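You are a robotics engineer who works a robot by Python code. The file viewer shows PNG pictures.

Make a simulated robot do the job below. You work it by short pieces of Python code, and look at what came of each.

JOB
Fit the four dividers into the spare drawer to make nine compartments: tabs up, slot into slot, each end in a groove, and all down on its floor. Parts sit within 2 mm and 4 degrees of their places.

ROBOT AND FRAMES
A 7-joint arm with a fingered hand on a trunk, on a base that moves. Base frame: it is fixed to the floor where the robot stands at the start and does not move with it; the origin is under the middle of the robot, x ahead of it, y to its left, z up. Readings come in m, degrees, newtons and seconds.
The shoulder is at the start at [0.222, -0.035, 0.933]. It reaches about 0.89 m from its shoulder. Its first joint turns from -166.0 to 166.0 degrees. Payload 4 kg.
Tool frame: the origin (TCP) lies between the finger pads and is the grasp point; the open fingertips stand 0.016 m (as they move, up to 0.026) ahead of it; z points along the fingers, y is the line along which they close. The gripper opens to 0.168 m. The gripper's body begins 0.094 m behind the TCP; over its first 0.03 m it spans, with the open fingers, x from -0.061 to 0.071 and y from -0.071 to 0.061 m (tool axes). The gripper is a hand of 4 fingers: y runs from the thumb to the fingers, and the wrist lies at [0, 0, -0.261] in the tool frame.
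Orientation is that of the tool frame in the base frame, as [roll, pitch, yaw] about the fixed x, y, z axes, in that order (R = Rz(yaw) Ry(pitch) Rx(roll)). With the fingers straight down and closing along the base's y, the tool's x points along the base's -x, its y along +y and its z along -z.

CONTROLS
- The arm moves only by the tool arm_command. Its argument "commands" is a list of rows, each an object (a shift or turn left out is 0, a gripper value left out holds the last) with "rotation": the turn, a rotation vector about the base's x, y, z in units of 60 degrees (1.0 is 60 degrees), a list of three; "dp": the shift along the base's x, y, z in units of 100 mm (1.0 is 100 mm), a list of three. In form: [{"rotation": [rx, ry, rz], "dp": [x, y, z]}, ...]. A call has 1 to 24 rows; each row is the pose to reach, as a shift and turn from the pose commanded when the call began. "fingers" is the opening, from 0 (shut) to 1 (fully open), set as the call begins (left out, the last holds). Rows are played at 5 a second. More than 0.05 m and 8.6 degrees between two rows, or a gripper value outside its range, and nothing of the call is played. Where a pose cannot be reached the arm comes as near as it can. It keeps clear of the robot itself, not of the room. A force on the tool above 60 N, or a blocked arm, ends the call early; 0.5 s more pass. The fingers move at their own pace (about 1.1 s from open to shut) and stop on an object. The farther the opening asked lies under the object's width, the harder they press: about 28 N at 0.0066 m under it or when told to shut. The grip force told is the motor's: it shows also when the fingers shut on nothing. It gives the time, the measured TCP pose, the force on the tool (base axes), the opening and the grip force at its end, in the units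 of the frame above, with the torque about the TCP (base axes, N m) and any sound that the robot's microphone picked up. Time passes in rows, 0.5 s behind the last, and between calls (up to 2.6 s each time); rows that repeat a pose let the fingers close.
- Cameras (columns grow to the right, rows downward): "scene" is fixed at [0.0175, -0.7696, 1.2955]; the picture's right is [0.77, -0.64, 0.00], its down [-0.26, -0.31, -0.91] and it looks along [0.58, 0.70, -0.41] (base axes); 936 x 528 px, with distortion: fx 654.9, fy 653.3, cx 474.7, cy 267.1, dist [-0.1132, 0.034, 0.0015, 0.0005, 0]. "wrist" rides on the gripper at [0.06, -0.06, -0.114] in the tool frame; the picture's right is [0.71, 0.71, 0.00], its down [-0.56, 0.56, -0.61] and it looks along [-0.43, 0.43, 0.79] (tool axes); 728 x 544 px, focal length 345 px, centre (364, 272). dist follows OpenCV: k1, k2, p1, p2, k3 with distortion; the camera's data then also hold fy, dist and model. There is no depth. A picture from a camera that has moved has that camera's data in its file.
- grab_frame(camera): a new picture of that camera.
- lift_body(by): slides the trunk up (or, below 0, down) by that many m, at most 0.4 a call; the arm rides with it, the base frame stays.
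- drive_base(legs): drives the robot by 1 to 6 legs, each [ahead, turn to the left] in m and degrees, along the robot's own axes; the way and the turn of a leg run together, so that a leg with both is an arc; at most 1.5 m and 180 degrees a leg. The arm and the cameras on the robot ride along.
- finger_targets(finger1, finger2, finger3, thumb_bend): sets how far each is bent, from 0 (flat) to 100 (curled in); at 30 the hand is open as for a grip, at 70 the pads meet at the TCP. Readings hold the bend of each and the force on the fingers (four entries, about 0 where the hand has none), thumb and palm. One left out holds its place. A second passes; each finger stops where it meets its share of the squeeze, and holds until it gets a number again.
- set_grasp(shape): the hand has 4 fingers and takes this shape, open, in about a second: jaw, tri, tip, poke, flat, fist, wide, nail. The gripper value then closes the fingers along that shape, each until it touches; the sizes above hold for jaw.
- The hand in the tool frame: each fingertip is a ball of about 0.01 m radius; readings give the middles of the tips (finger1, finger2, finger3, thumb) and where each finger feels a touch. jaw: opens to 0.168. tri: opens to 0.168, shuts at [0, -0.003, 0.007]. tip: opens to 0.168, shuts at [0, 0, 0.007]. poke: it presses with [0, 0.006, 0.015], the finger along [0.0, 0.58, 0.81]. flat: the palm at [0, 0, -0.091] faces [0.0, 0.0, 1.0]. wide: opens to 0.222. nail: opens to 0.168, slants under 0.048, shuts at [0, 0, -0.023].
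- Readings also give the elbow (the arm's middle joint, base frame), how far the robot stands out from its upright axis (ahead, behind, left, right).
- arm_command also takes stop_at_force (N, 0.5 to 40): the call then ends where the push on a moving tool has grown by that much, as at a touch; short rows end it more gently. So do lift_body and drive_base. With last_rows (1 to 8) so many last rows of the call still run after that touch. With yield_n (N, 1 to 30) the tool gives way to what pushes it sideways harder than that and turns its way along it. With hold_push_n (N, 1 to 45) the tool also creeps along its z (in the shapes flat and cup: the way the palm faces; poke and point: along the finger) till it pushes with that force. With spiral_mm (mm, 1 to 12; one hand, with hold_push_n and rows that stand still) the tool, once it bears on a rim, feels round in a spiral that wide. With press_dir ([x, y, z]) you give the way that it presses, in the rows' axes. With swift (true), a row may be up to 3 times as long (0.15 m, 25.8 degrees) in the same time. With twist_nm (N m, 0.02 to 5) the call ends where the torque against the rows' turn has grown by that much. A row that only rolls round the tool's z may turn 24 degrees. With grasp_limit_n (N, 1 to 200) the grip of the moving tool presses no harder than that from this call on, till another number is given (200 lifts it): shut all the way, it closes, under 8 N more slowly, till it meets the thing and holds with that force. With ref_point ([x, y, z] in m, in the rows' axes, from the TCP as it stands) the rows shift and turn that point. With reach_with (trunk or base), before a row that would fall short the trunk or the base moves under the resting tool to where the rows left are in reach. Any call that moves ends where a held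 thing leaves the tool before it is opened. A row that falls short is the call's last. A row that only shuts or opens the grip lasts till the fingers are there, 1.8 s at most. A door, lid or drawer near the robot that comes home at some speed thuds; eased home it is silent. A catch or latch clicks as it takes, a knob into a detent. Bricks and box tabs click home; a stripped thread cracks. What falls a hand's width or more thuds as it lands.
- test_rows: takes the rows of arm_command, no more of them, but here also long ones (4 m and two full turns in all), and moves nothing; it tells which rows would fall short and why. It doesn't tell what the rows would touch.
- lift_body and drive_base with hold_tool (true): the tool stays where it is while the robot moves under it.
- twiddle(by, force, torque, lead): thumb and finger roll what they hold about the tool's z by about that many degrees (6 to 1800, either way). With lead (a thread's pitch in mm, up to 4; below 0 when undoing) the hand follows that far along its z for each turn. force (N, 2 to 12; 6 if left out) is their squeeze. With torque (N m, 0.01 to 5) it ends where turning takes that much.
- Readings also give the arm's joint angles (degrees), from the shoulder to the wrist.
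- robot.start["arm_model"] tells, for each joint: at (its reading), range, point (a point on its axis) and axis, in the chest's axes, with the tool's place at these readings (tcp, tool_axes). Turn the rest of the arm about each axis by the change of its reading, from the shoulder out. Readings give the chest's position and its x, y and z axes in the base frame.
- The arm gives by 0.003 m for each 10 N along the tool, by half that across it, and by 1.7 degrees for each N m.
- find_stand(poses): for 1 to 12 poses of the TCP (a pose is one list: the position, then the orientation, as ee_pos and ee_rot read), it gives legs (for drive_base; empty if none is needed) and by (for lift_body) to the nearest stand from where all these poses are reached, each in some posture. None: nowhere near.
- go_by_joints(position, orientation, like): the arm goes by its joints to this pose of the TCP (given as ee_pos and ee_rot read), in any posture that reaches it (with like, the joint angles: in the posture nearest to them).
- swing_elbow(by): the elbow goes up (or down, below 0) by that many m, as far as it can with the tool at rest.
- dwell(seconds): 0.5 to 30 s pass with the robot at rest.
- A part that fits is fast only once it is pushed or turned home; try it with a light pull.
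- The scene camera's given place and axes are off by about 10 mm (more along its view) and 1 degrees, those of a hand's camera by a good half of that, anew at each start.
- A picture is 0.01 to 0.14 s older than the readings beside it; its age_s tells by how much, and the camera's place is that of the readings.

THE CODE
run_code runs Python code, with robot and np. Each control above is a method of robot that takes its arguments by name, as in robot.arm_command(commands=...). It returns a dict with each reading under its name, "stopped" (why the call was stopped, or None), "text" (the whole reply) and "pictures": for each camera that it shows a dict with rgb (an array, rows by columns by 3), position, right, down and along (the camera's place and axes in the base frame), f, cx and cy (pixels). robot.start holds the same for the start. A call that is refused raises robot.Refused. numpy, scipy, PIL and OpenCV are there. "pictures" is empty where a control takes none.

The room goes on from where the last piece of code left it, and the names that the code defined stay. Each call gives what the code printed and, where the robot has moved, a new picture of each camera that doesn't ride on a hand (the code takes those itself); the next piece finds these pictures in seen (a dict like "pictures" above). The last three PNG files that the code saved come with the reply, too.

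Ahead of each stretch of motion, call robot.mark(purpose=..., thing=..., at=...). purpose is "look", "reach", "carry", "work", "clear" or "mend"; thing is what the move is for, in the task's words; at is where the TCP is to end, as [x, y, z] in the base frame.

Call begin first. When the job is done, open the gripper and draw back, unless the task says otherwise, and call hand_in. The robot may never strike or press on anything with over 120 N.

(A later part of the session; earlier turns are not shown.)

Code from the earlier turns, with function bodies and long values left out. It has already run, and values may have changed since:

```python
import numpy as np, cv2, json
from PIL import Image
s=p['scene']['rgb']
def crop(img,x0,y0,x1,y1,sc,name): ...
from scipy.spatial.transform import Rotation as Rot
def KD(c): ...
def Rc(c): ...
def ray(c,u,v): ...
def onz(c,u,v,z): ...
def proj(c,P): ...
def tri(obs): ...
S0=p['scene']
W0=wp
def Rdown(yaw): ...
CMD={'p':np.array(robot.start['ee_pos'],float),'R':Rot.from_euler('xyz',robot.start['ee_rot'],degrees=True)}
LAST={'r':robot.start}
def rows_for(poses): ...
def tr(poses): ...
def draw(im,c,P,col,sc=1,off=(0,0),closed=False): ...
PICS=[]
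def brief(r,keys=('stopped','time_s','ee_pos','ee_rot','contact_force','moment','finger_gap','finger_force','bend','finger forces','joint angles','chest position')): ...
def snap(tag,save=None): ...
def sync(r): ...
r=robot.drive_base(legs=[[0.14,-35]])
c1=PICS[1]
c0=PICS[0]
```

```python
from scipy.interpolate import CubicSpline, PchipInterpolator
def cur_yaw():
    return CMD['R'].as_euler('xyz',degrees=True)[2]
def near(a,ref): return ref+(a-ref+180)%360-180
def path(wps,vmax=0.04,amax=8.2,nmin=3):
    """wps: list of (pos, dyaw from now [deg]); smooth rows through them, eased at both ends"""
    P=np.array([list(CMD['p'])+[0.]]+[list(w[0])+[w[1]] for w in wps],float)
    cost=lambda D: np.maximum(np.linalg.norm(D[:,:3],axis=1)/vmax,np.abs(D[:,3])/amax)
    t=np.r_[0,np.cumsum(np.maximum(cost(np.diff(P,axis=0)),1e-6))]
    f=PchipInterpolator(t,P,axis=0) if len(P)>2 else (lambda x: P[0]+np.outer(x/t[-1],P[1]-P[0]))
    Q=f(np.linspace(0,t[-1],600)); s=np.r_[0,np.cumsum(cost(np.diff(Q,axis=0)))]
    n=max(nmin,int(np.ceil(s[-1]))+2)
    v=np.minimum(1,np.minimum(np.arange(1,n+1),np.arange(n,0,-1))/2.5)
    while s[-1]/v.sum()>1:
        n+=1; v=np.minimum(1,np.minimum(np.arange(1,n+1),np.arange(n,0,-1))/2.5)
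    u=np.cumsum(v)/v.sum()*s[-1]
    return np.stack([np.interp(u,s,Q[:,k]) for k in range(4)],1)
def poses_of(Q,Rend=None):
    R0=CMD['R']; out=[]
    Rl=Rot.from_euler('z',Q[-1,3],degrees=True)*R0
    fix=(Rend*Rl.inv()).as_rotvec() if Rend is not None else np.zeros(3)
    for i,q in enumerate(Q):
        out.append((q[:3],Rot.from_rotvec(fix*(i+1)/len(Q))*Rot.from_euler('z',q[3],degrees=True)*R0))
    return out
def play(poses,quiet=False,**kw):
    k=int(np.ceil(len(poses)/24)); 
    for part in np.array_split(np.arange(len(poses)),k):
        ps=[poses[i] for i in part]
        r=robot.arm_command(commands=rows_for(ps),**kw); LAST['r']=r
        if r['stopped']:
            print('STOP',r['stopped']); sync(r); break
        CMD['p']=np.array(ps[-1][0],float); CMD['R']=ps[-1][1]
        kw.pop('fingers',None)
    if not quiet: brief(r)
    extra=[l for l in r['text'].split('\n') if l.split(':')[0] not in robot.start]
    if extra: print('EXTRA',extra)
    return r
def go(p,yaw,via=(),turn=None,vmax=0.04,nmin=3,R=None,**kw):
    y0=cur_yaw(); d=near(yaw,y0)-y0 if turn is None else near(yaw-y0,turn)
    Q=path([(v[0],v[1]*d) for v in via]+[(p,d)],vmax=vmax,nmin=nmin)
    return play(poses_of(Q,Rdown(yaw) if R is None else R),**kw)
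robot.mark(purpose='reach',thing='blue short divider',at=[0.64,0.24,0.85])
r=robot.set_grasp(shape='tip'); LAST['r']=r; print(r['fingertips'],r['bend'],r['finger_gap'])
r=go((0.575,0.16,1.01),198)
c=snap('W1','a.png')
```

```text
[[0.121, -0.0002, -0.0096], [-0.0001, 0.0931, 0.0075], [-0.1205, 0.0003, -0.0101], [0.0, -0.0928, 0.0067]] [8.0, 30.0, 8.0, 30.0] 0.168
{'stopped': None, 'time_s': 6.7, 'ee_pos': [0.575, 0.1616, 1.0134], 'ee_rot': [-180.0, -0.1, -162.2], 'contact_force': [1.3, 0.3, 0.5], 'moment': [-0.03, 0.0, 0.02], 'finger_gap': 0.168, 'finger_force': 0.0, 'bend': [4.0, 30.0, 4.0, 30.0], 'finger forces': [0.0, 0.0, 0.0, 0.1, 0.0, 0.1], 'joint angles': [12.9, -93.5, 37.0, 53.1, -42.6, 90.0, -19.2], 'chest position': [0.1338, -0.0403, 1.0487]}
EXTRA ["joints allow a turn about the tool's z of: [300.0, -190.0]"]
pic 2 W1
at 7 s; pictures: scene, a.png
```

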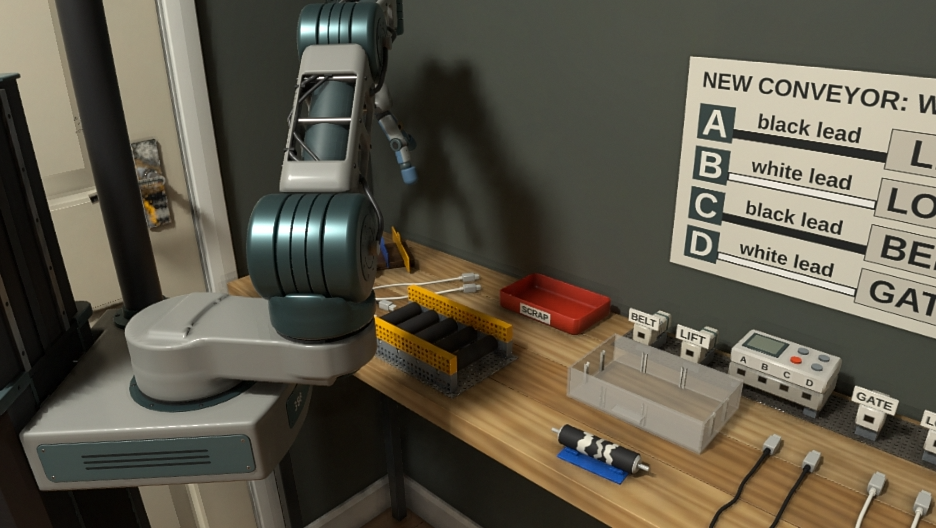

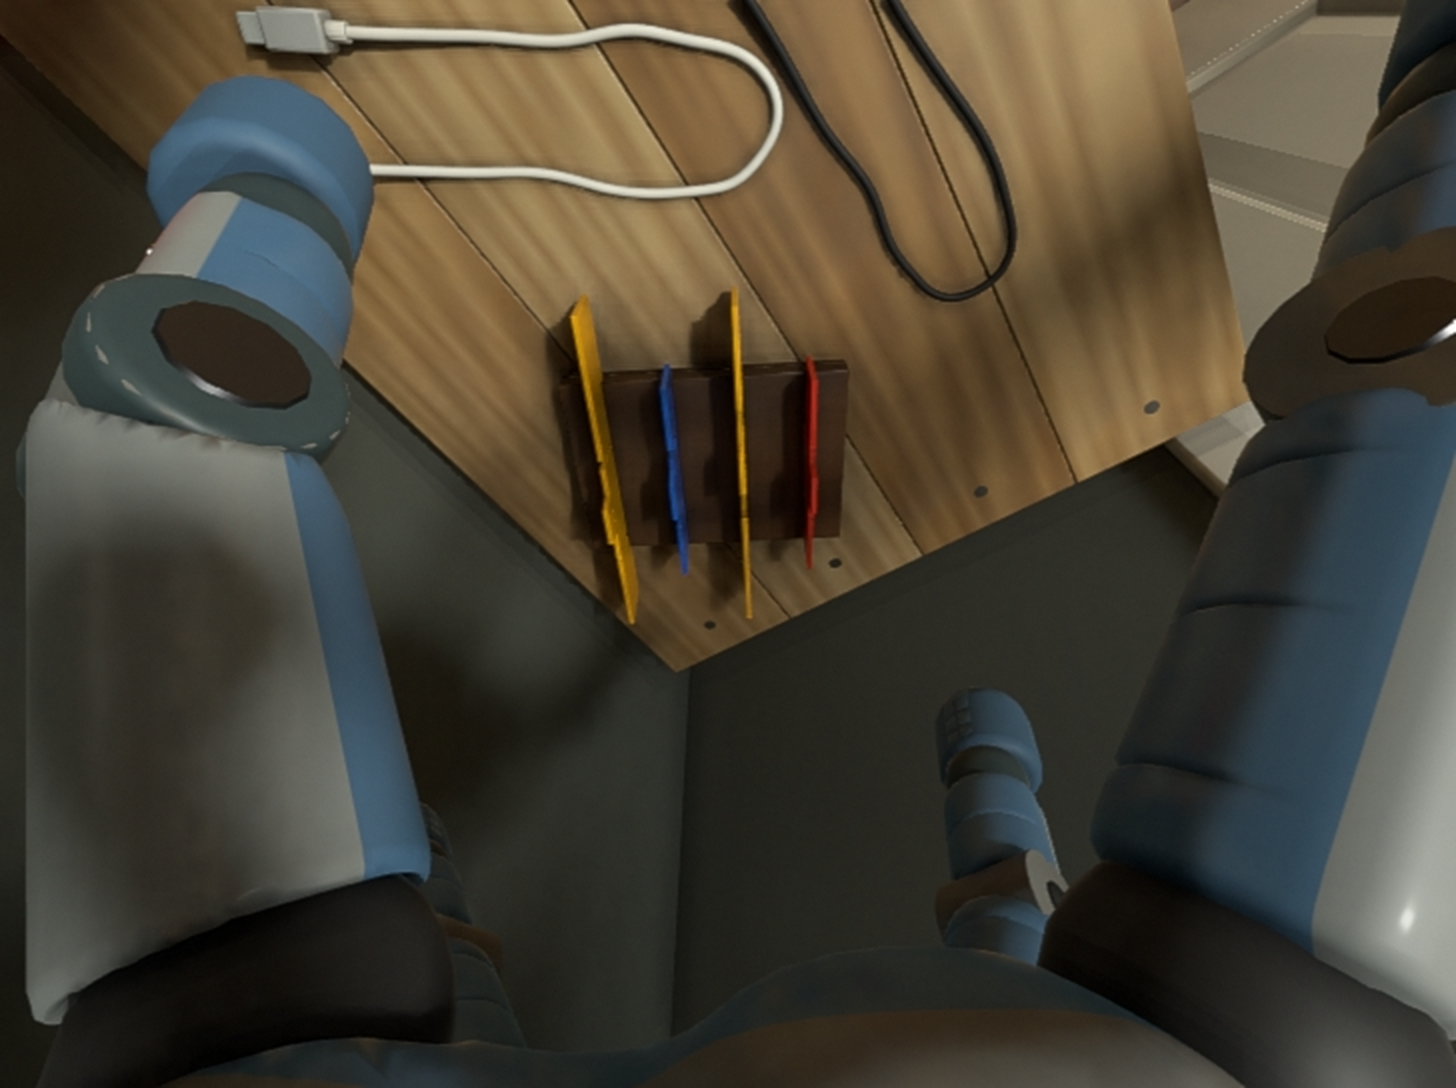

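```python
c2=PICS[2]
crop(c2['rgb'],270,135,440,325,7,'a.png')
def A1(u,v): return (c1,410+u/8-.5,160+v/8-.5)
def H(c,u,v): return (c,u/2-.5,v/2-.5)
for n,a,b in [('y1 far',(1205,866),(749,617)),('y2 far',(885,1108),(632,624)),('b far',(910,908),(685,574)),('r far',(1246,633),(810,568)),
              ('y1 nearbot',(420,250),(734,289)),('y2 nearbot',(140,555),(585,296)),('b nearbot',(430,513),(666,364)),('r nearbot',(738,203),(810,357)),('rack',(835,113),(845,360)),('screw',(1125,937),(710,625))]:
    print(n,tri([A1(*a),H(c2,*b)]))
for uv in [(678,671),(345,362),(1246,403),(1151,407),(981,492),(835,563),(710,625)]: print(uv,onz(*H(c2,*uv),0.8))
for uv in [(690,672),(675,1030)]:
    o,d=ray(*H(c2,*uv)); print(o,d,[o+d*(x-o[0])/d[0] for x in (0.74,0.76)])
```

```text
y1 far (array([0.6487, 0.3343, 0.8402]), [array([0.9, 0.6]), array([-0.3, -1.1])])
y2 far (array([0.7074, 0.3033, 0.8451]), [array([1.5, 1. ]), array([-0.5, -2. ])])
b far (array([0.6636, 0.2864, 0.8441]), [array([1.2, 0.6]), array([-0.6, -1.4])])
r far (array([0.6029, 0.3144, 0.8428]), [array([1.2, 0.6]), array([-0.4, -1.4])])
y1 nearbot (array([0.5785, 0.1764, 0.8046]), [array([ 1.4, -0.1]), array([-1.4, -1.4])])
y2 nearbot (array([0.6417, 0.1487, 0.8026]), [array([ 0.9, -0.2]), array([-1.2, -0.7])])
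b nearbot (array([0.6245, 0.1945, 0.8038]), [array([ 0.7, -0. ]), array([-0.7, -0.6])])
r nearbot (array([0.5596, 0.2193, 0.8121]), [array([1.3, 0.1]), array([-1. , -1.4])])
rack (array([0.5456, 0.2313, 0.8051]), [array([1.4, 0.2]), array([-1. , -1.4])])
screw (array([0.6848, 0.3529, 0.8118]), [array([1.2, 0.8]), array([-0.3, -1.6])])
(678, 671) [0.7325 0.3948 0.8   ]
(345, 362) [0.7664 0.1225 0.8   ]
(1246, 403) [0.3701 0.3522 0.8   ]
(1151, 407) [0.414  0.3321 0.8   ]
(981, 492) [0.5059 0.3439 0.8   ]
(835, 563) [0.5986 0.3543 0.8   ]
(710, 625) [0.6915 0.3657 0.8   ]
[0.5334 0.0871 1.1264] [ 0.3914  0.6363 -0.6648] [array([0.74  , 0.423 , 0.7755]), array([0.76  , 0.4555, 0.7415])]
[0.5334 0.0871 1.1264] [ 0.4947  0.8182 -0.293 ] [array([0.74  , 0.4288, 1.004 ]), array([0.76  , 0.4619, 0.9922])]
at 7 s; pictures: a.png
```

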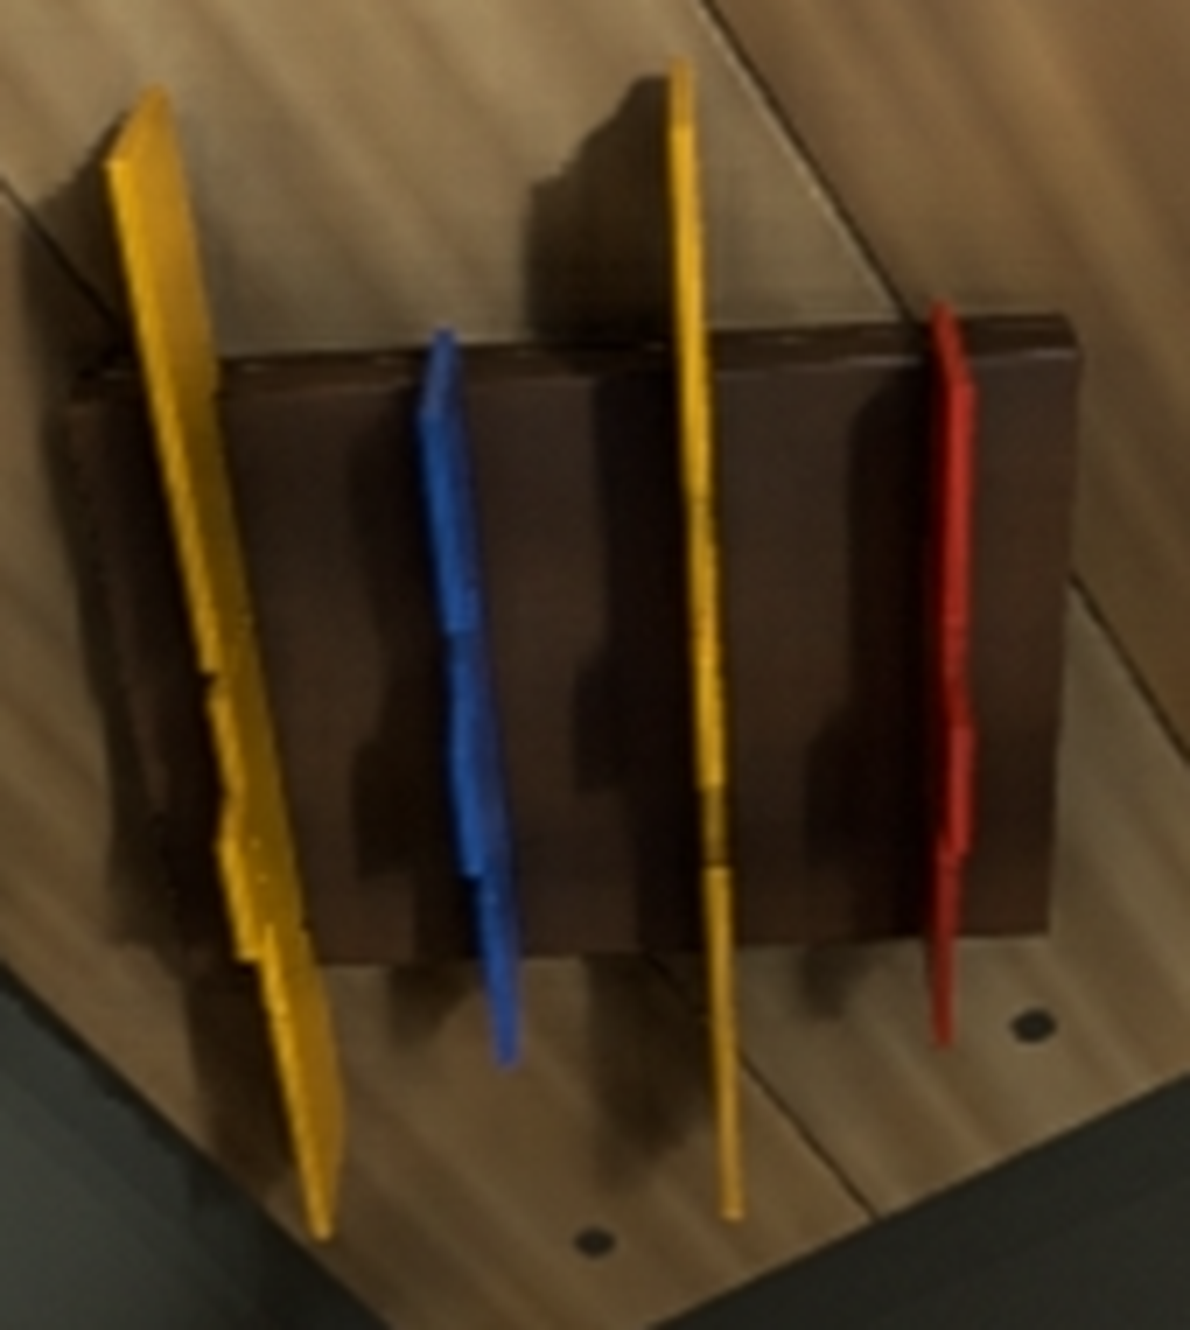

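```python
r=go((0.63,0.235,0.935),247)
c=snap('W2','a.png')
```

```text
{'stopped': None, 'time_s': 8.8, 'ee_pos': [0.6295, 0.2355, 0.935], 'ee_rot': [179.7, 0.1, -113.0], 'contact_force': [-0.2, 0.3, -1.0], 'moment': [-0.04, 0.0, 0.01], 'finger_gap': 0.168, 'finger_force': 0.1, 'bend': [4.0, 30.0, 4.0, 30.0], 'finger forces': [0.0, 0.0, 0.0, 0.1, 0.0, 0.0], 'joint angles': [-5.5, -74.1, 57.2, 32.9, -59.2, 89.7, -52.9], 'chest position': [0.134, -0.0401, 1.0487]}
EXTRA ["joints allow a turn about the tool's z of: [350.0, -140.0]"]
pic 3 W2
at 9 s; pictures: scene, a.png
```

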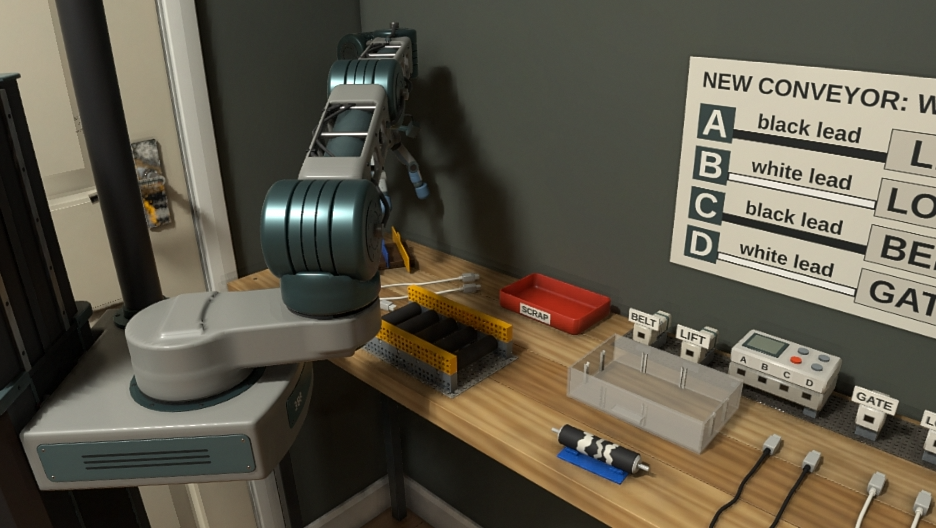

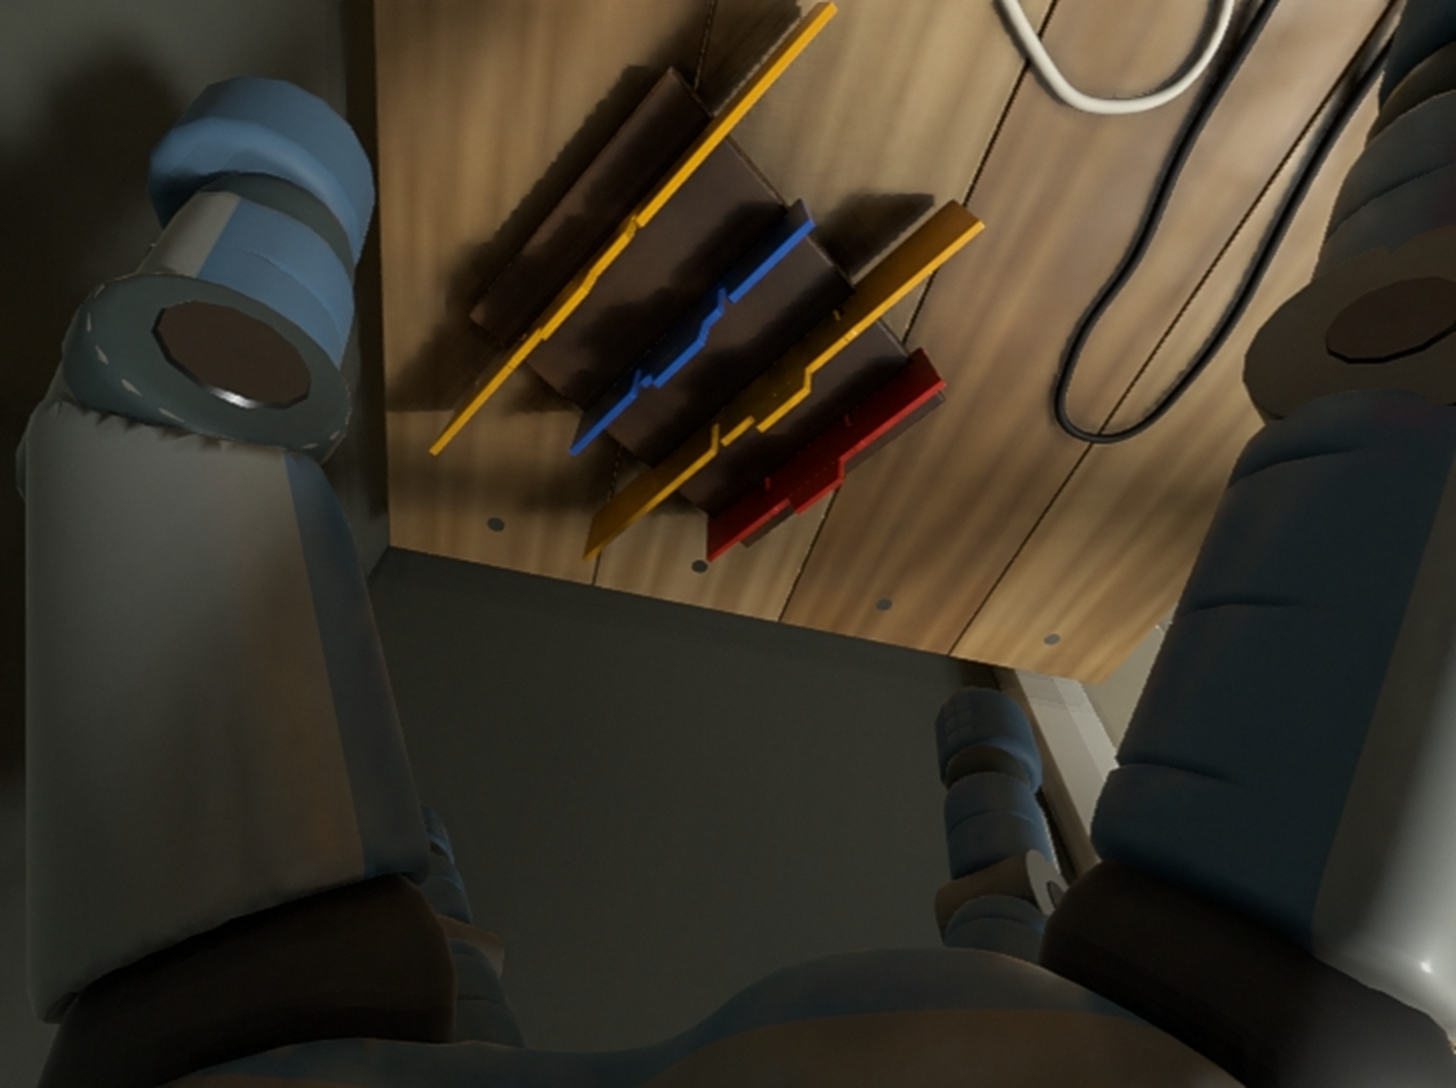

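```python
c3=PICS[3]
def gam(img,g=0.6): return (255*(img/255.)**g).astype(np.uint8)
crop(gam(c3['rgb']),340,90,500,240,8,'a.png')
crop(gam(c3['rgb']),270,160,430,300,8,'b.png')
crop(gam(c3['rgb']),200,0,430,240,5,'c.png')
```

```text
at 9 s; pictures: a.png, b.png, c.png
```

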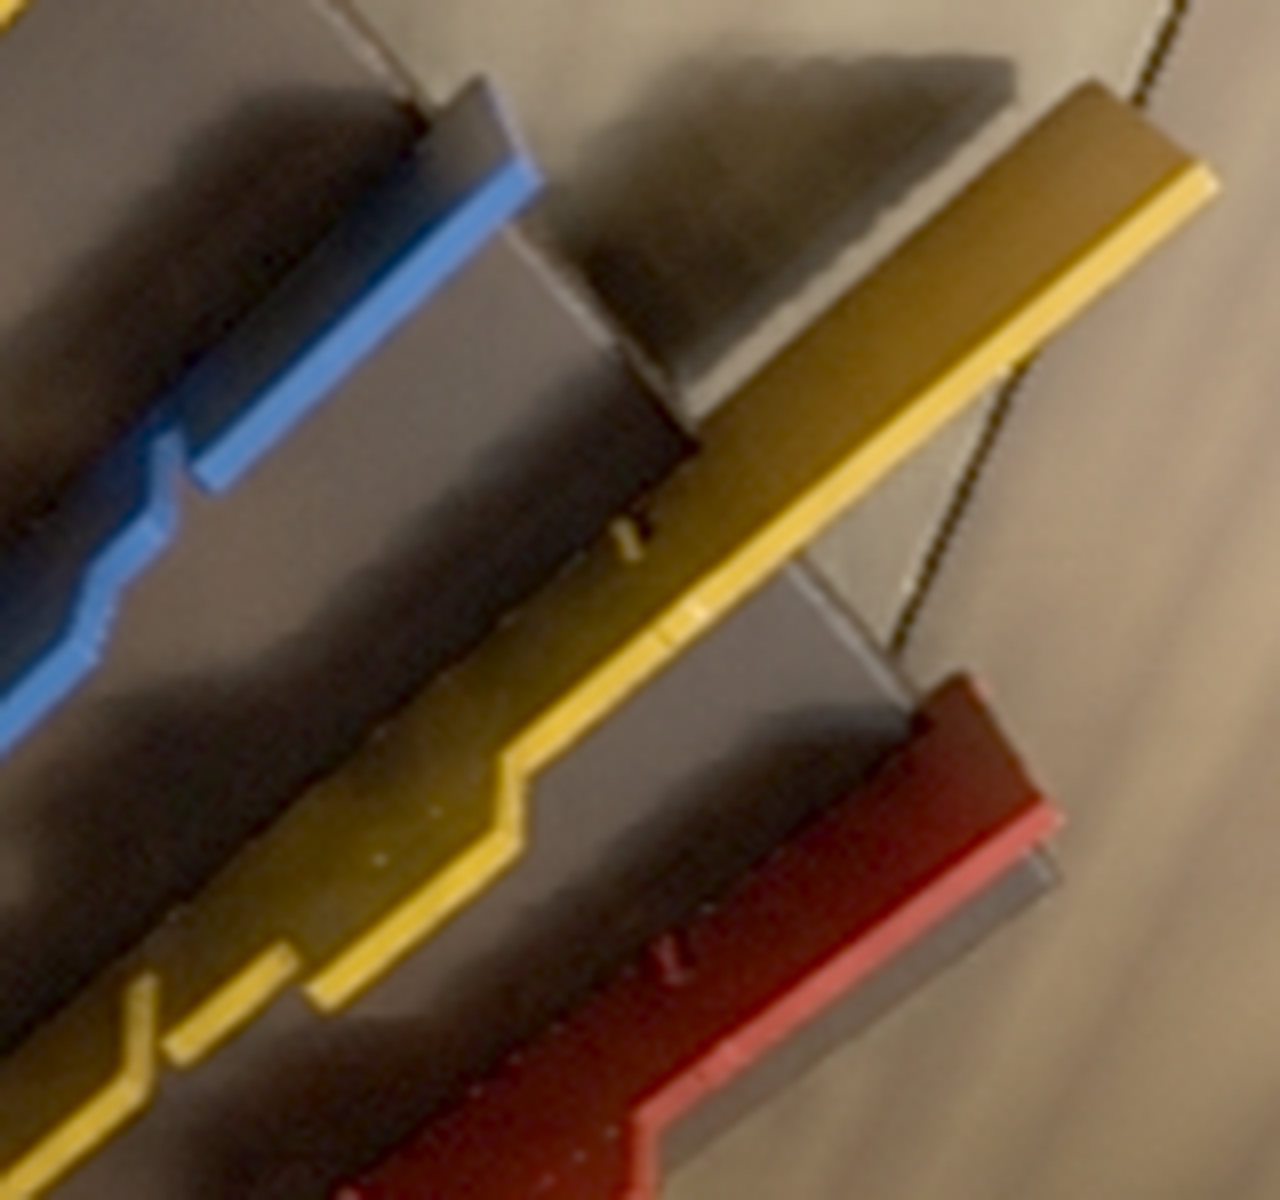

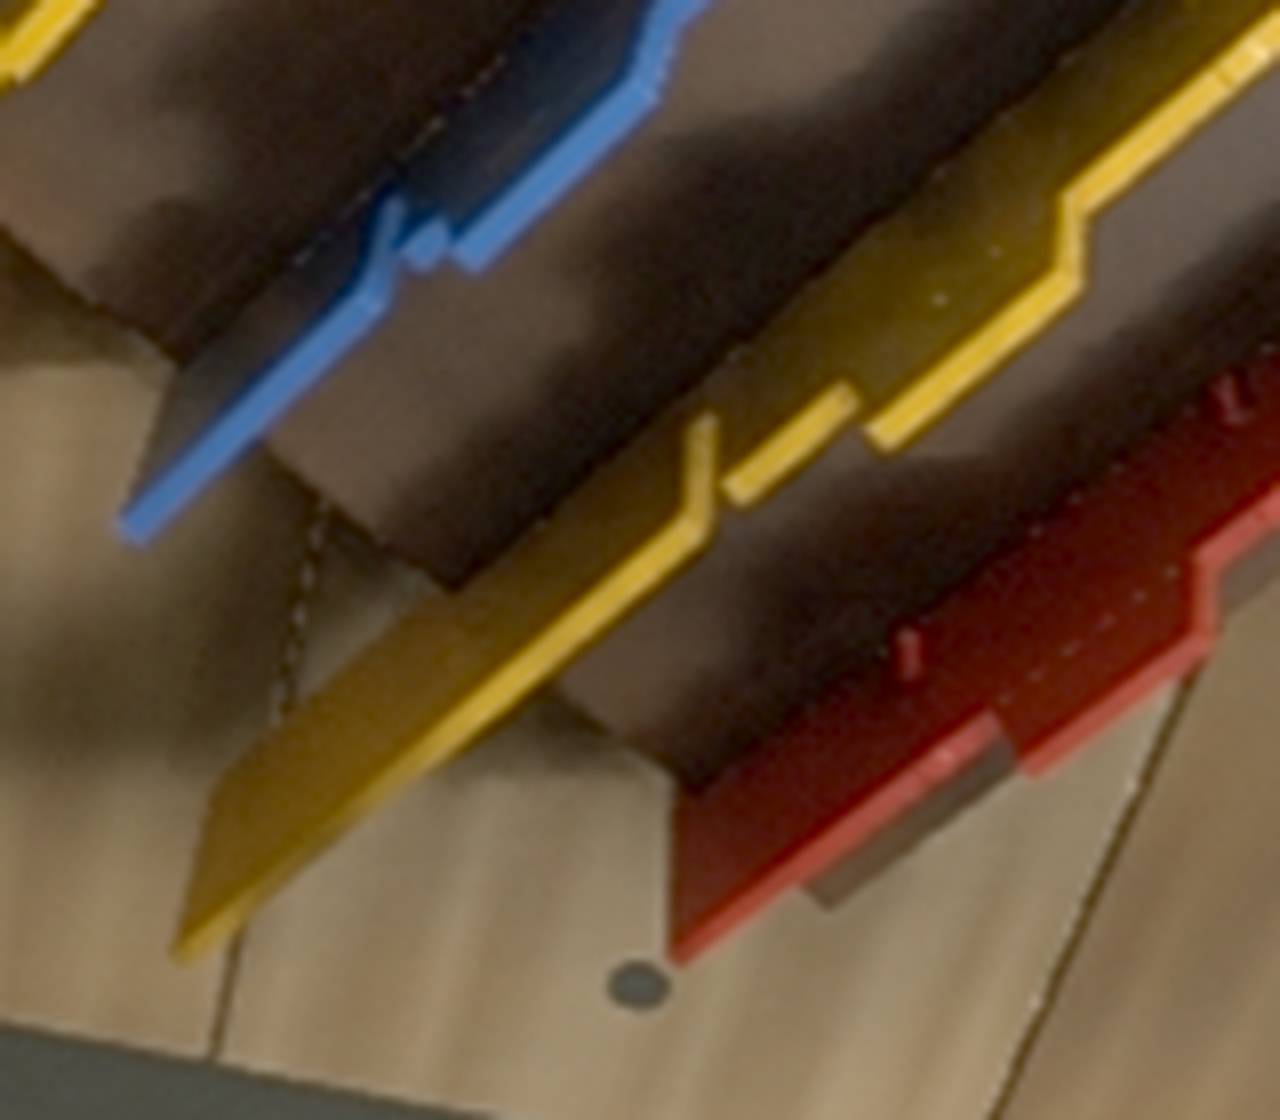

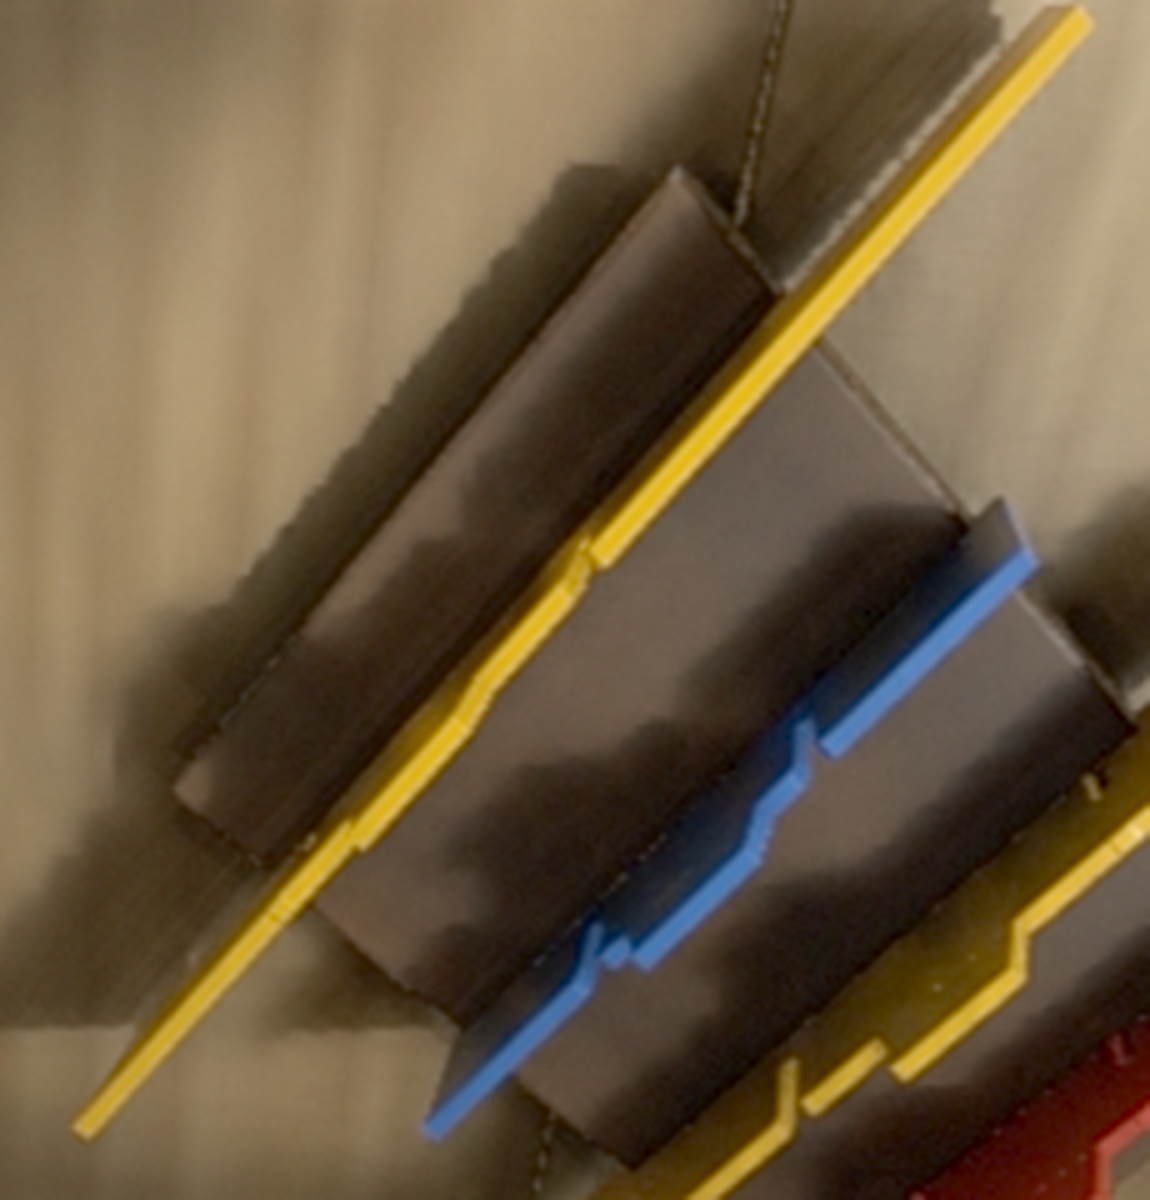

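```python
from scipy.optimize import least_squares
for c in PICS:
    R=Rot.from_euler('xyz',c['ee_rot'],degrees=True).as_matrix()
    print(R.T@(c['position']-c['ee_pos']), Rot.from_matrix(R.T@Rc(c)).as_euler('xyz',degrees=True), (c['ee_pos']-c['cmd'][0])*1000,(Rot.from_matrix(R)*c['cmd'][1].inv()).as_rotvec(degrees=True))
def blob(c,u,v,r=7):
    g=c['rgb'].astype(float)[:,:,0]; u0,v0=int(round(u)),int(round(v))
    P=g[v0-r:v0+r+1,u0-r:u0+r+1]; yy,xx=np.mgrid[-r:r+1,-r:r+1]
    ring=np.hypot(xx,yy)>r-1.5; bg=np.median(P[ring]); w=np.clip((bg-P)/(bg-P.min())-0.4,0,0.4)*(np.hypot(xx,yy)<r-1)
    return u0+(w*xx).sum()/w.sum(), v0+(w*yy).sum()/w.sum()
SCREWS={0:[(310,245),(273,289),(242.5,325.5),None],1:[None,None,None,(550.3,276.6)],2:[(575,203),(490,245.5),(417,281),(354.5,312)],3:[(525.5,319),(441.5,302),(349.5,283),(247.5,262)]}
OBS=[]
for i,l in SCREWS.items():
    for k,uv in enumerate(l):
        if uv: b=blob(PICS[i],*uv); OBS.append((i,f's{k}',b)); print(i,k,np.array(b))
for k in range(4): print(tri([(PICS[i],*b) for i,n,b in OBS if n==f's{k}']))
```

```text
[ 0.0621 -0.0601 -0.1129] [-37.8434   0.0975  44.9375] [0. 0. 0.] [-0. -0. -0.]
[ 0.0611 -0.0616 -0.1141] [-37.9225   0.0838  44.9533] [0. 0. 0.] [-0. -0. -0.]
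[ 0.0626 -0.0582 -0.1129] [-37.899   -0.0866  45.122 ] [0.  1.6 3.4] [-0.0307  0.0952 -0.2   ]
[ 0.0599 -0.0584 -0.1139] [-37.8087  -0.0329  44.9885] [-0.5  0.5  0. ] [0.2093 0.2371 0.0003]
0 0 [309.4636 244.6804]
0 1 [272.7064 288.8882]
0 2 [242.4209 325.1968]
1 3 [550.4702 276.8097]
2 0 [575.3353 203.3592]
2 1 [489.7666 245.3704]
2 2 [417.2682 281.1436]
2 3 [354.5078 312.0619]
3 0 [525.5806 319.2158]
3 1 [441.4238 301.8046]
3 2 [349.3813 282.7296]
3 3 [247.5514 261.6541]
(array([0.4139, 0.331 , 0.8031]), [array([-0.5, -0.5]), array([1. , 0.1]), array([-1. ,  0.1])])
(array([0.5057, 0.3412, 0.804 ]), [array([-0.5, -0.6]), array([0.8, 0.2]), array([-1. ,  0.2])])
(array([0.5968, 0.3515, 0.8046]), [array([-0.5, -0.5]), array([0.8, 0.1]), array([-1. ,  0.3])])
(array([0.6865, 0.356 , 0.8095]), [array([1.5, 0.9]), array([-0.3, -0.9]), array([ 0.5, -1.2])])
at 9 s; pictures: none, as the robot has not moved
```

```python
from scipy.ndimage import map_coordinates, gaussian_filter
M_R=Rot.from_euler('xyz',[-37.87,0,45],degrees=True).as_matrix(); M_p=np.array([0.0606,-0.0598,-0.1137])
rv=lambda v: cv2.Rodrigues(np.radians(np.asarray(v,float)))[0]
Rz=lambda a: rv([0,0,a])
PAR={};PRI={}
def addp(n,v,s,m=None):
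    v=np.atleast_1d(np.array(v,float)); PAR[n]=v.copy(); PRI[n]=(v.copy() if m is None else np.array(m,float),np.broadcast_to(np.array(s,float),v.shape).copy())
addp('mount',np.zeros(6),[5,5,5,.7,.7,.7])   # mm, deg
def addpic(i,sp=0.6,sr=0.08):
    c=PICS[i]; R1=Rot.from_euler('xyz',c['ee_rot'],degrees=True); R2=Rot.from_matrix(Rc(c)@M_R.T)
    R=Rot.concatenate([R1,R2]).mean().as_matrix()
    c['R0']=R; c['p0']=0.7*c['ee_pos']+0.3*(c['position']-R@M_p)
    c['g']=gaussian_filter(c['rgb'].astype(float),(0.5,0.5,0))
    addp(f'T{i}',np.zeros(6),[sp]*3+[sr]*3)
def tool(i,P=PAR):
    c=PICS[i]; d=P[f'T{i}']; return c['p0']+d[:3]/1000, rv(d[3:])@c['R0']
def cam(i,P=PAR):
    if i=='S':
        d=P['scene']; return S0['position']+d[:3]/1000, rv(d[3:])@RS0
    p,R=tool(i,P); m=P['mount']; return p+R@(M_p+m[:3]/1000), R@rv(m[3:])@M_R
RS0=Rc(S0); addp('scene',np.zeros(6),[15,15,15,1.5,1.5,1.5])
def pj(i,X,P=PAR):
    p,R=cam(i,P); Q=(np.atleast_2d(X)-p)@R; x=Q[:,0]/Q[:,2]; y=Q[:,1]/Q[:,2]
    if i=='S':
        k1,k2,p1,p2,_=S0['dist']; r2=x*x+y*y; f=1+k1*r2+k2*r2*r2
        return np.c_[(x*f+2*p1*x*y+p2*(r2+2*x*x))*S0['f']+S0['cx']+.5,(y*f+p1*(r2+2*y*y)+2*p2*x*y)*S0['fy']+S0['cy']+.5]
    return np.c_[x*345.1+364,y*345.1+272]
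def back(i,u,v,z):
    p,R=cam(i)
    if i=='S': d=R@(RS0.T@ray(S0,u-.5,v-.5)[1])
    else: d=R@np.array([(u-364)/345.1,(v-272)/345.1,1])
    return p+d*(z-p[2])/d[2]
for i in range(4): addpic(i)
# divider: x along it, z up from its bottom edge (mm). dims: Lshort,Llong,H,tabW,tabH,t,slotW,xs_short,xs_long
addp('dd',[104,172,32,22,9,2.2,3,17.5,29],[20,20,10,10,10,2,2,5,5])
KIND={'b':('S',1,1),'r':('S',-1,-1),'y1':('L',-1,1),'y2':('L',1,-1)}   # slot at -x, slot at +x: 1 opens up
def dims(n,P=PAR):
    Ls,Ll,H,tw,th,t,sw,xs,xl=P['dd']; k=KIND[n][0]
    return (Ls if k=='S' else Ll),H,tw,th,t,sw,(xs if k=='S' else xl)
def place(v,X):  # v: x,y,z (mm) of the top edge's middle, rx, ry, yaw
    return v[:3]/1000+(np.atleast_2d(X)/1000)@(Rz(v[5])@rv([v[3],v[4],0])).T
def keypt(n,k,P=PAR):
    L,H,tw,th,t,sw,xs=dims(n,P)
    return np.array({'n':(-L/2,0,0),'f':(L/2,0,0),'tn':(-tw/2,0,th),'tf':(tw/2,0,th),'sn':(-xs-sw/2,0,0),'sf':(xs-sw/2,0,0),'nb':(-L/2,0,-H)}[k])
for n,xy in dict(b=(644,240),r=(582,267),y1=(613,255),y2=(675,226)).items(): addp('rack_'+n,[*xy,838,0,0,66],[30,30,30,3,0.3,10])
for k,xy in enumerate([(414,331),(506,341),(597,351),(688,361)]): addp(f's{k}',xy,30)
addp('tz',800,20)
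PT=[]  # (pic, function of P -> 3D, uv, sigma)
for i,n,b in OBS: PT.append((i,(lambda P,n=n: np.r_[P[n],P['tz']]/1000),np.array(b)+.5,0.25))
def man(i,org,sc,d,sig=0.7):
    for (n,k),uv in d.items(): PT.append((i,(lambda P,n=n,k=k: place(P['rack_'+n],keypt(n,k,P))[0]),np.array(org)+np.array(uv)/sc,sig))
man(3,(340,90),8,{('b','n'):(532,168),('b','sn'):(205,478),('y1','n'):(1207,177),('y1','tn'):(510,838),('y1','tf'):(320,1000),('y1','sf'):(177,1050),('r','n'):(1053,812),('b','nb'):(478,76),('y1','nb'):(1092,82),('r','nb'):(968,675)})
man(3,(270,160),8,{('b','f'):(128,535),('b','tn'):(645,88),('b','tf'):(465,258),('y1','f'):(183,955),('r','f'):(677,962),('r','tn'):(1205,640),('r','tf'):(1033,770)})
man(3,(200,0),5,{('y2','n'):(1083,18),('y2','f'):(83,1133),('y2','tn'):(463,722),('y2','tf'):(358,842),('y2','sn'):(600,560)})
man(2,(270,135),7,{('y2','n'):(117,162),('y2','f'):(322,1237),('y2','tn'):(232,845),('y2','tf'):(248,958),('y2','sn'):(210,670),('b','n'):(432,418),('b','f'):(510,1065),('b','sn'):(457,630),('b','tf'):(474,875),('y1','n'):(684,125),('y1','f'):(733,1218),('y1','tf'):(711,785),('r','n'):(961,385),('r','f'):(942,1045),('r','tn'):(961,730),('r','tf'):(957,853),('y2','nb'):(157,88),('y1','nb'):(681,60),('b','nb'):(445,330),('r','nb'):(941,303)})
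man(1,(410,160),8,{('y2','n'):(155,655),('y2','f'):(885,1108),('y2','tn'):(572,945),('y2','tf'):(657,995),('y2','sn'):(470,848),('b','n'):(462,605),('b','f'):(910,908),('b','tn'):(675,778),('b','tf'):(758,830),('b','sn'):(602,703),('y1','n'):(452,333),('y1','f'):(1205,866),('y1','tn'):(778,590),('y1','tf'):(868,650),('r','n'):(783,285),('r','f'):(1246,633),('r','tf'):(1095,533),('y2','nb'):(140,555),('y1','nb'):(420,250),('b','nb'):(430,513),('r','nb'):(738,203)})
ED={}  # key -> (pic, function of P -> Nx3, uv, normals, sigma)
def resid(P,names,pts,eds):
    out=[(P[n]-PRI[n][0])/PRI[n][1] for n in names]
    e=[(pj(i,f(P),P)[0]-uv)/s for i,f,uv,s in pts]+[((pj(i,f(P),P)-uv)*nr).sum(1)/s for i,f,uv,nr,s in eds]
    e=np.concatenate(e); return np.concatenate(out+[np.sign(e)*np.sqrt(4*np.log1p(e*e/4))])
def solve(names=None,pts=None,eds=None,show=None):
    names=list(PAR) if names is None else names; pts=PT if pts is None else pts; eds=list(ED.values()) if eds is None else eds
    ix=np.cumsum([0]+[len(PAR[n]) for n in names])
    def un(x):
        P=dict(PAR); P.update({n:x[ix[k]:ix[k+1]] for k,n in enumerate(names)}); return P
    x0=np.concatenate([PAR[n] for n in names])
    r=least_squares(lambda d: resid(un(x0+d),names,pts,eds),np.zeros(len(x0)),method='lm',diff_step=None,x_scale=1.0,max_nfev=25*len(x0)) if False else None
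    x=x0.copy(); F=lambda x: resid(un(x),names,pts,eds); f=F(x); lam=1e-3
    for it in range(15):
        J=np.stack([(F(x+1e-3*e)-f)/1e-3 for e in np.eye(len(x))],1); A=J.T@J
        for _ in range(8):
            d=-np.linalg.solve(A+lam*np.diag(np.diag(A))*1e-3,J.T@f); f2=F(x+d)
            if f2@f2<=f@f: break
            lam*=10
        gain=f@f-f2@f2
        if gain>0: x=x+d; f=f2; lam/=5
        if gain<0.02: break
    PAR.update({n:v.copy() for n,v in un(x).items() if n in names}); sd=np.sqrt(np.diag(np.linalg.inv(A)))
    print('chi2/n %.2f n %d it %d'%(f@f/len(f),len(f),it))
    for k,n in enumerate(names):
        if show is None or n in show: print(n,np.round(PAR[n],2),'+-',np.round(sd[ix[k]:ix[k+1]],2))
solve()
```

```text
chi2/n 1.65 n 228 it 14
mount [-0.04 -2.61 -0.23 -0.04  0.49  0.27] +- [0.99 1.41 4.62 0.16 0.12 0.17]
scene [0. 0. 0. 0. 0. 0.] +- [15.  15.  15.   1.5  1.5  1.5]
T0 [-0.06  0.01  0.02  0.   -0.   -0.01] +- [0.59 0.59 0.57 0.08 0.07 0.07]
T1 [ 0.02 -0.14  0.19  0.   -0.02 -0.01] +- [0.57 0.57 0.57 0.07 0.08 0.07]
T2 [-0.15  0.02 -0.35 -0.04  0.02  0.02] +- [0.43 0.44 0.47 0.07 0.07 0.06]
T3 [ 0.08 -0.09  0.07  0.01 -0.   -0.01] +- [0.56 0.56 0.46 0.08 0.07 0.07]
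dd [108.58 178.55  29.08  19.64  11.11   2.2    3.11  21.18  13.83] +- [0.62 1.   0.7  0.42 0.5  2.   1.84 1.01 1.81]
rack_b [644.3  239.92 837.12  -0.4   -0.17  65.49] +- [1.01 0.88 4.72 0.75 0.26 0.31]
rack_r [582.32 268.15 836.95   0.47  -0.12  65.48] +- [0.83 0.8  4.71 0.83 0.26 0.34]
rack_y1 [613.19 254.08 835.85  -0.07  -0.14  65.43] +- [0.94 0.89 4.72 0.91 0.24 0.25]
rack_y2 [675.26 226.2  837.37   0.2    0.14  65.54] +- [1.14 0.97 4.74 1.16 0.26 0.23]
s0 [413.53 329.63] +- [0.8  0.72]
s1 [505.93 339.66] +- [0.81 0.73]
s2 [597.79 349.69] +- [0.88 0.84]
s3 [689.99 359.68] +- [0.98 1.01]
tz [801.59] +- [4.71]
at 9 s; pictures: none, as the robot has not moved
```

```python
for i,f,uv,s_ in PT:
    e=pj(i,f(PAR))[0]-uv
    if np.abs(e).max()>1.2: print(i,f.__defaults__,e)
def onplate(i,v,uv,yoff=0):
    p,R=cam(i); d=R@np.array([(uv[0]-364)/345.1,(uv[1]-272)/345.1,1]); Ro=Rz(v[5])@rv([v[3],v[4],0])
    o=Ro.T@(p*1000-v[:3]); d=Ro.T@d; return o+d*(yoff-o[1])/d[1]
def ontop(i,v,uv,z=0):
    p,R=cam(i); d=R@np.array([(uv[0]-364)/345.1,(uv[1]-272)/345.1,1]); Ro=Rz(v[5])@rv([v[3],v[4],0])
    o=Ro.T@(p*1000-v[:3]); d=Ro.T@d; return o+d*(z-o[2])/d[2]
for n,org,sc,uvs in [('b',(340,90),8,[(205,478),(160,525),(100,578)]),('b',(270,160),8,[(437,230),(412,255),(372,297)]),('y1',(340,90),8,[(700,612),(665,638),(515,765),(285,957),(177,1050),(135,1088)]),('r',(340,90),8,[(735,1055),(700,1080)]),('r',(270,160),8,[(965,745),(930,770)]),('y2',(200,0),5,[(600,560),(575,585),(295,900),(275,920)])]:
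    for uv in uvs: print(n,ontop(3,PAR['rack_'+n],np.array(org)+np.array(uv)/sc))
```

```text
3 ('y1', 'tn') [-15.7562  12.4474]
3 ('y1', 'tf') [-14.0455  10.6384]
3 ('y1', 'sf') [ 1.0297 -1.527 ]
3 ('y2', 'tn') [ 13.8992 -15.3283]
3 ('y2', 'tf') [ 12.8011 -14.7788]
3 ('y2', 'sn') [-4.7123  4.5276]
2 ('y2', 'tn') [ -2.4733 -10.4219]
2 ('y2', 'tf') [-1.4944 -9.9828]
2 ('y2', 'sn') [1.3444 3.5255]
2 ('y1', 'tf') [ 0.8512 10.311 ]
1 ('y2', 'tn') [-5.8052 -4.0001]
1 ('y2', 'tf') [-6.2719 -3.9203]
1 ('y2', 'sn') [1.9596 1.3293]
1 ('y1', 'tn') [7.366 4.196]
1 ('y1', 'tf') [6.4297 4.1271]
1 ('b', 'nb') [-1.2427  0.5803]
b [-22.7029  -0.0658   0.    ]
b [-17.7395   0.1299   0.    ]
b [-11.5017  -0.1452   0.    ]
b [13.9821 -0.3483  0.    ]
b [17.0767 -0.2995  0.    ]
b [22.2391 -0.1011 -0.    ]
y1 [-43.3268   0.7782   0.    ]
y1 [-40.0306   0.5378   0.    ]
y1 [-24.6004   0.5146  -0.    ]
y1 [0.7196 0.2847 0.    ]
y1 [13.631   0.3729  0.    ]
y1 [18.9435  0.541   0.    ]
r [-21.4872   0.2783   0.    ]
r [-17.758   0.148   0.   ]
r [16.6712  0.1923  0.    ]
r [20.9004  0.0528  0.    ]
y2 [-19.1401   0.2584   0.    ]
y2 [-15.0729   0.0539   0.    ]
y2 [39.376   0.2593  0.    ]
y2 [43.4703  0.0753  0.    ]
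at 9 s; pictures: none, as the robot has not moved
```

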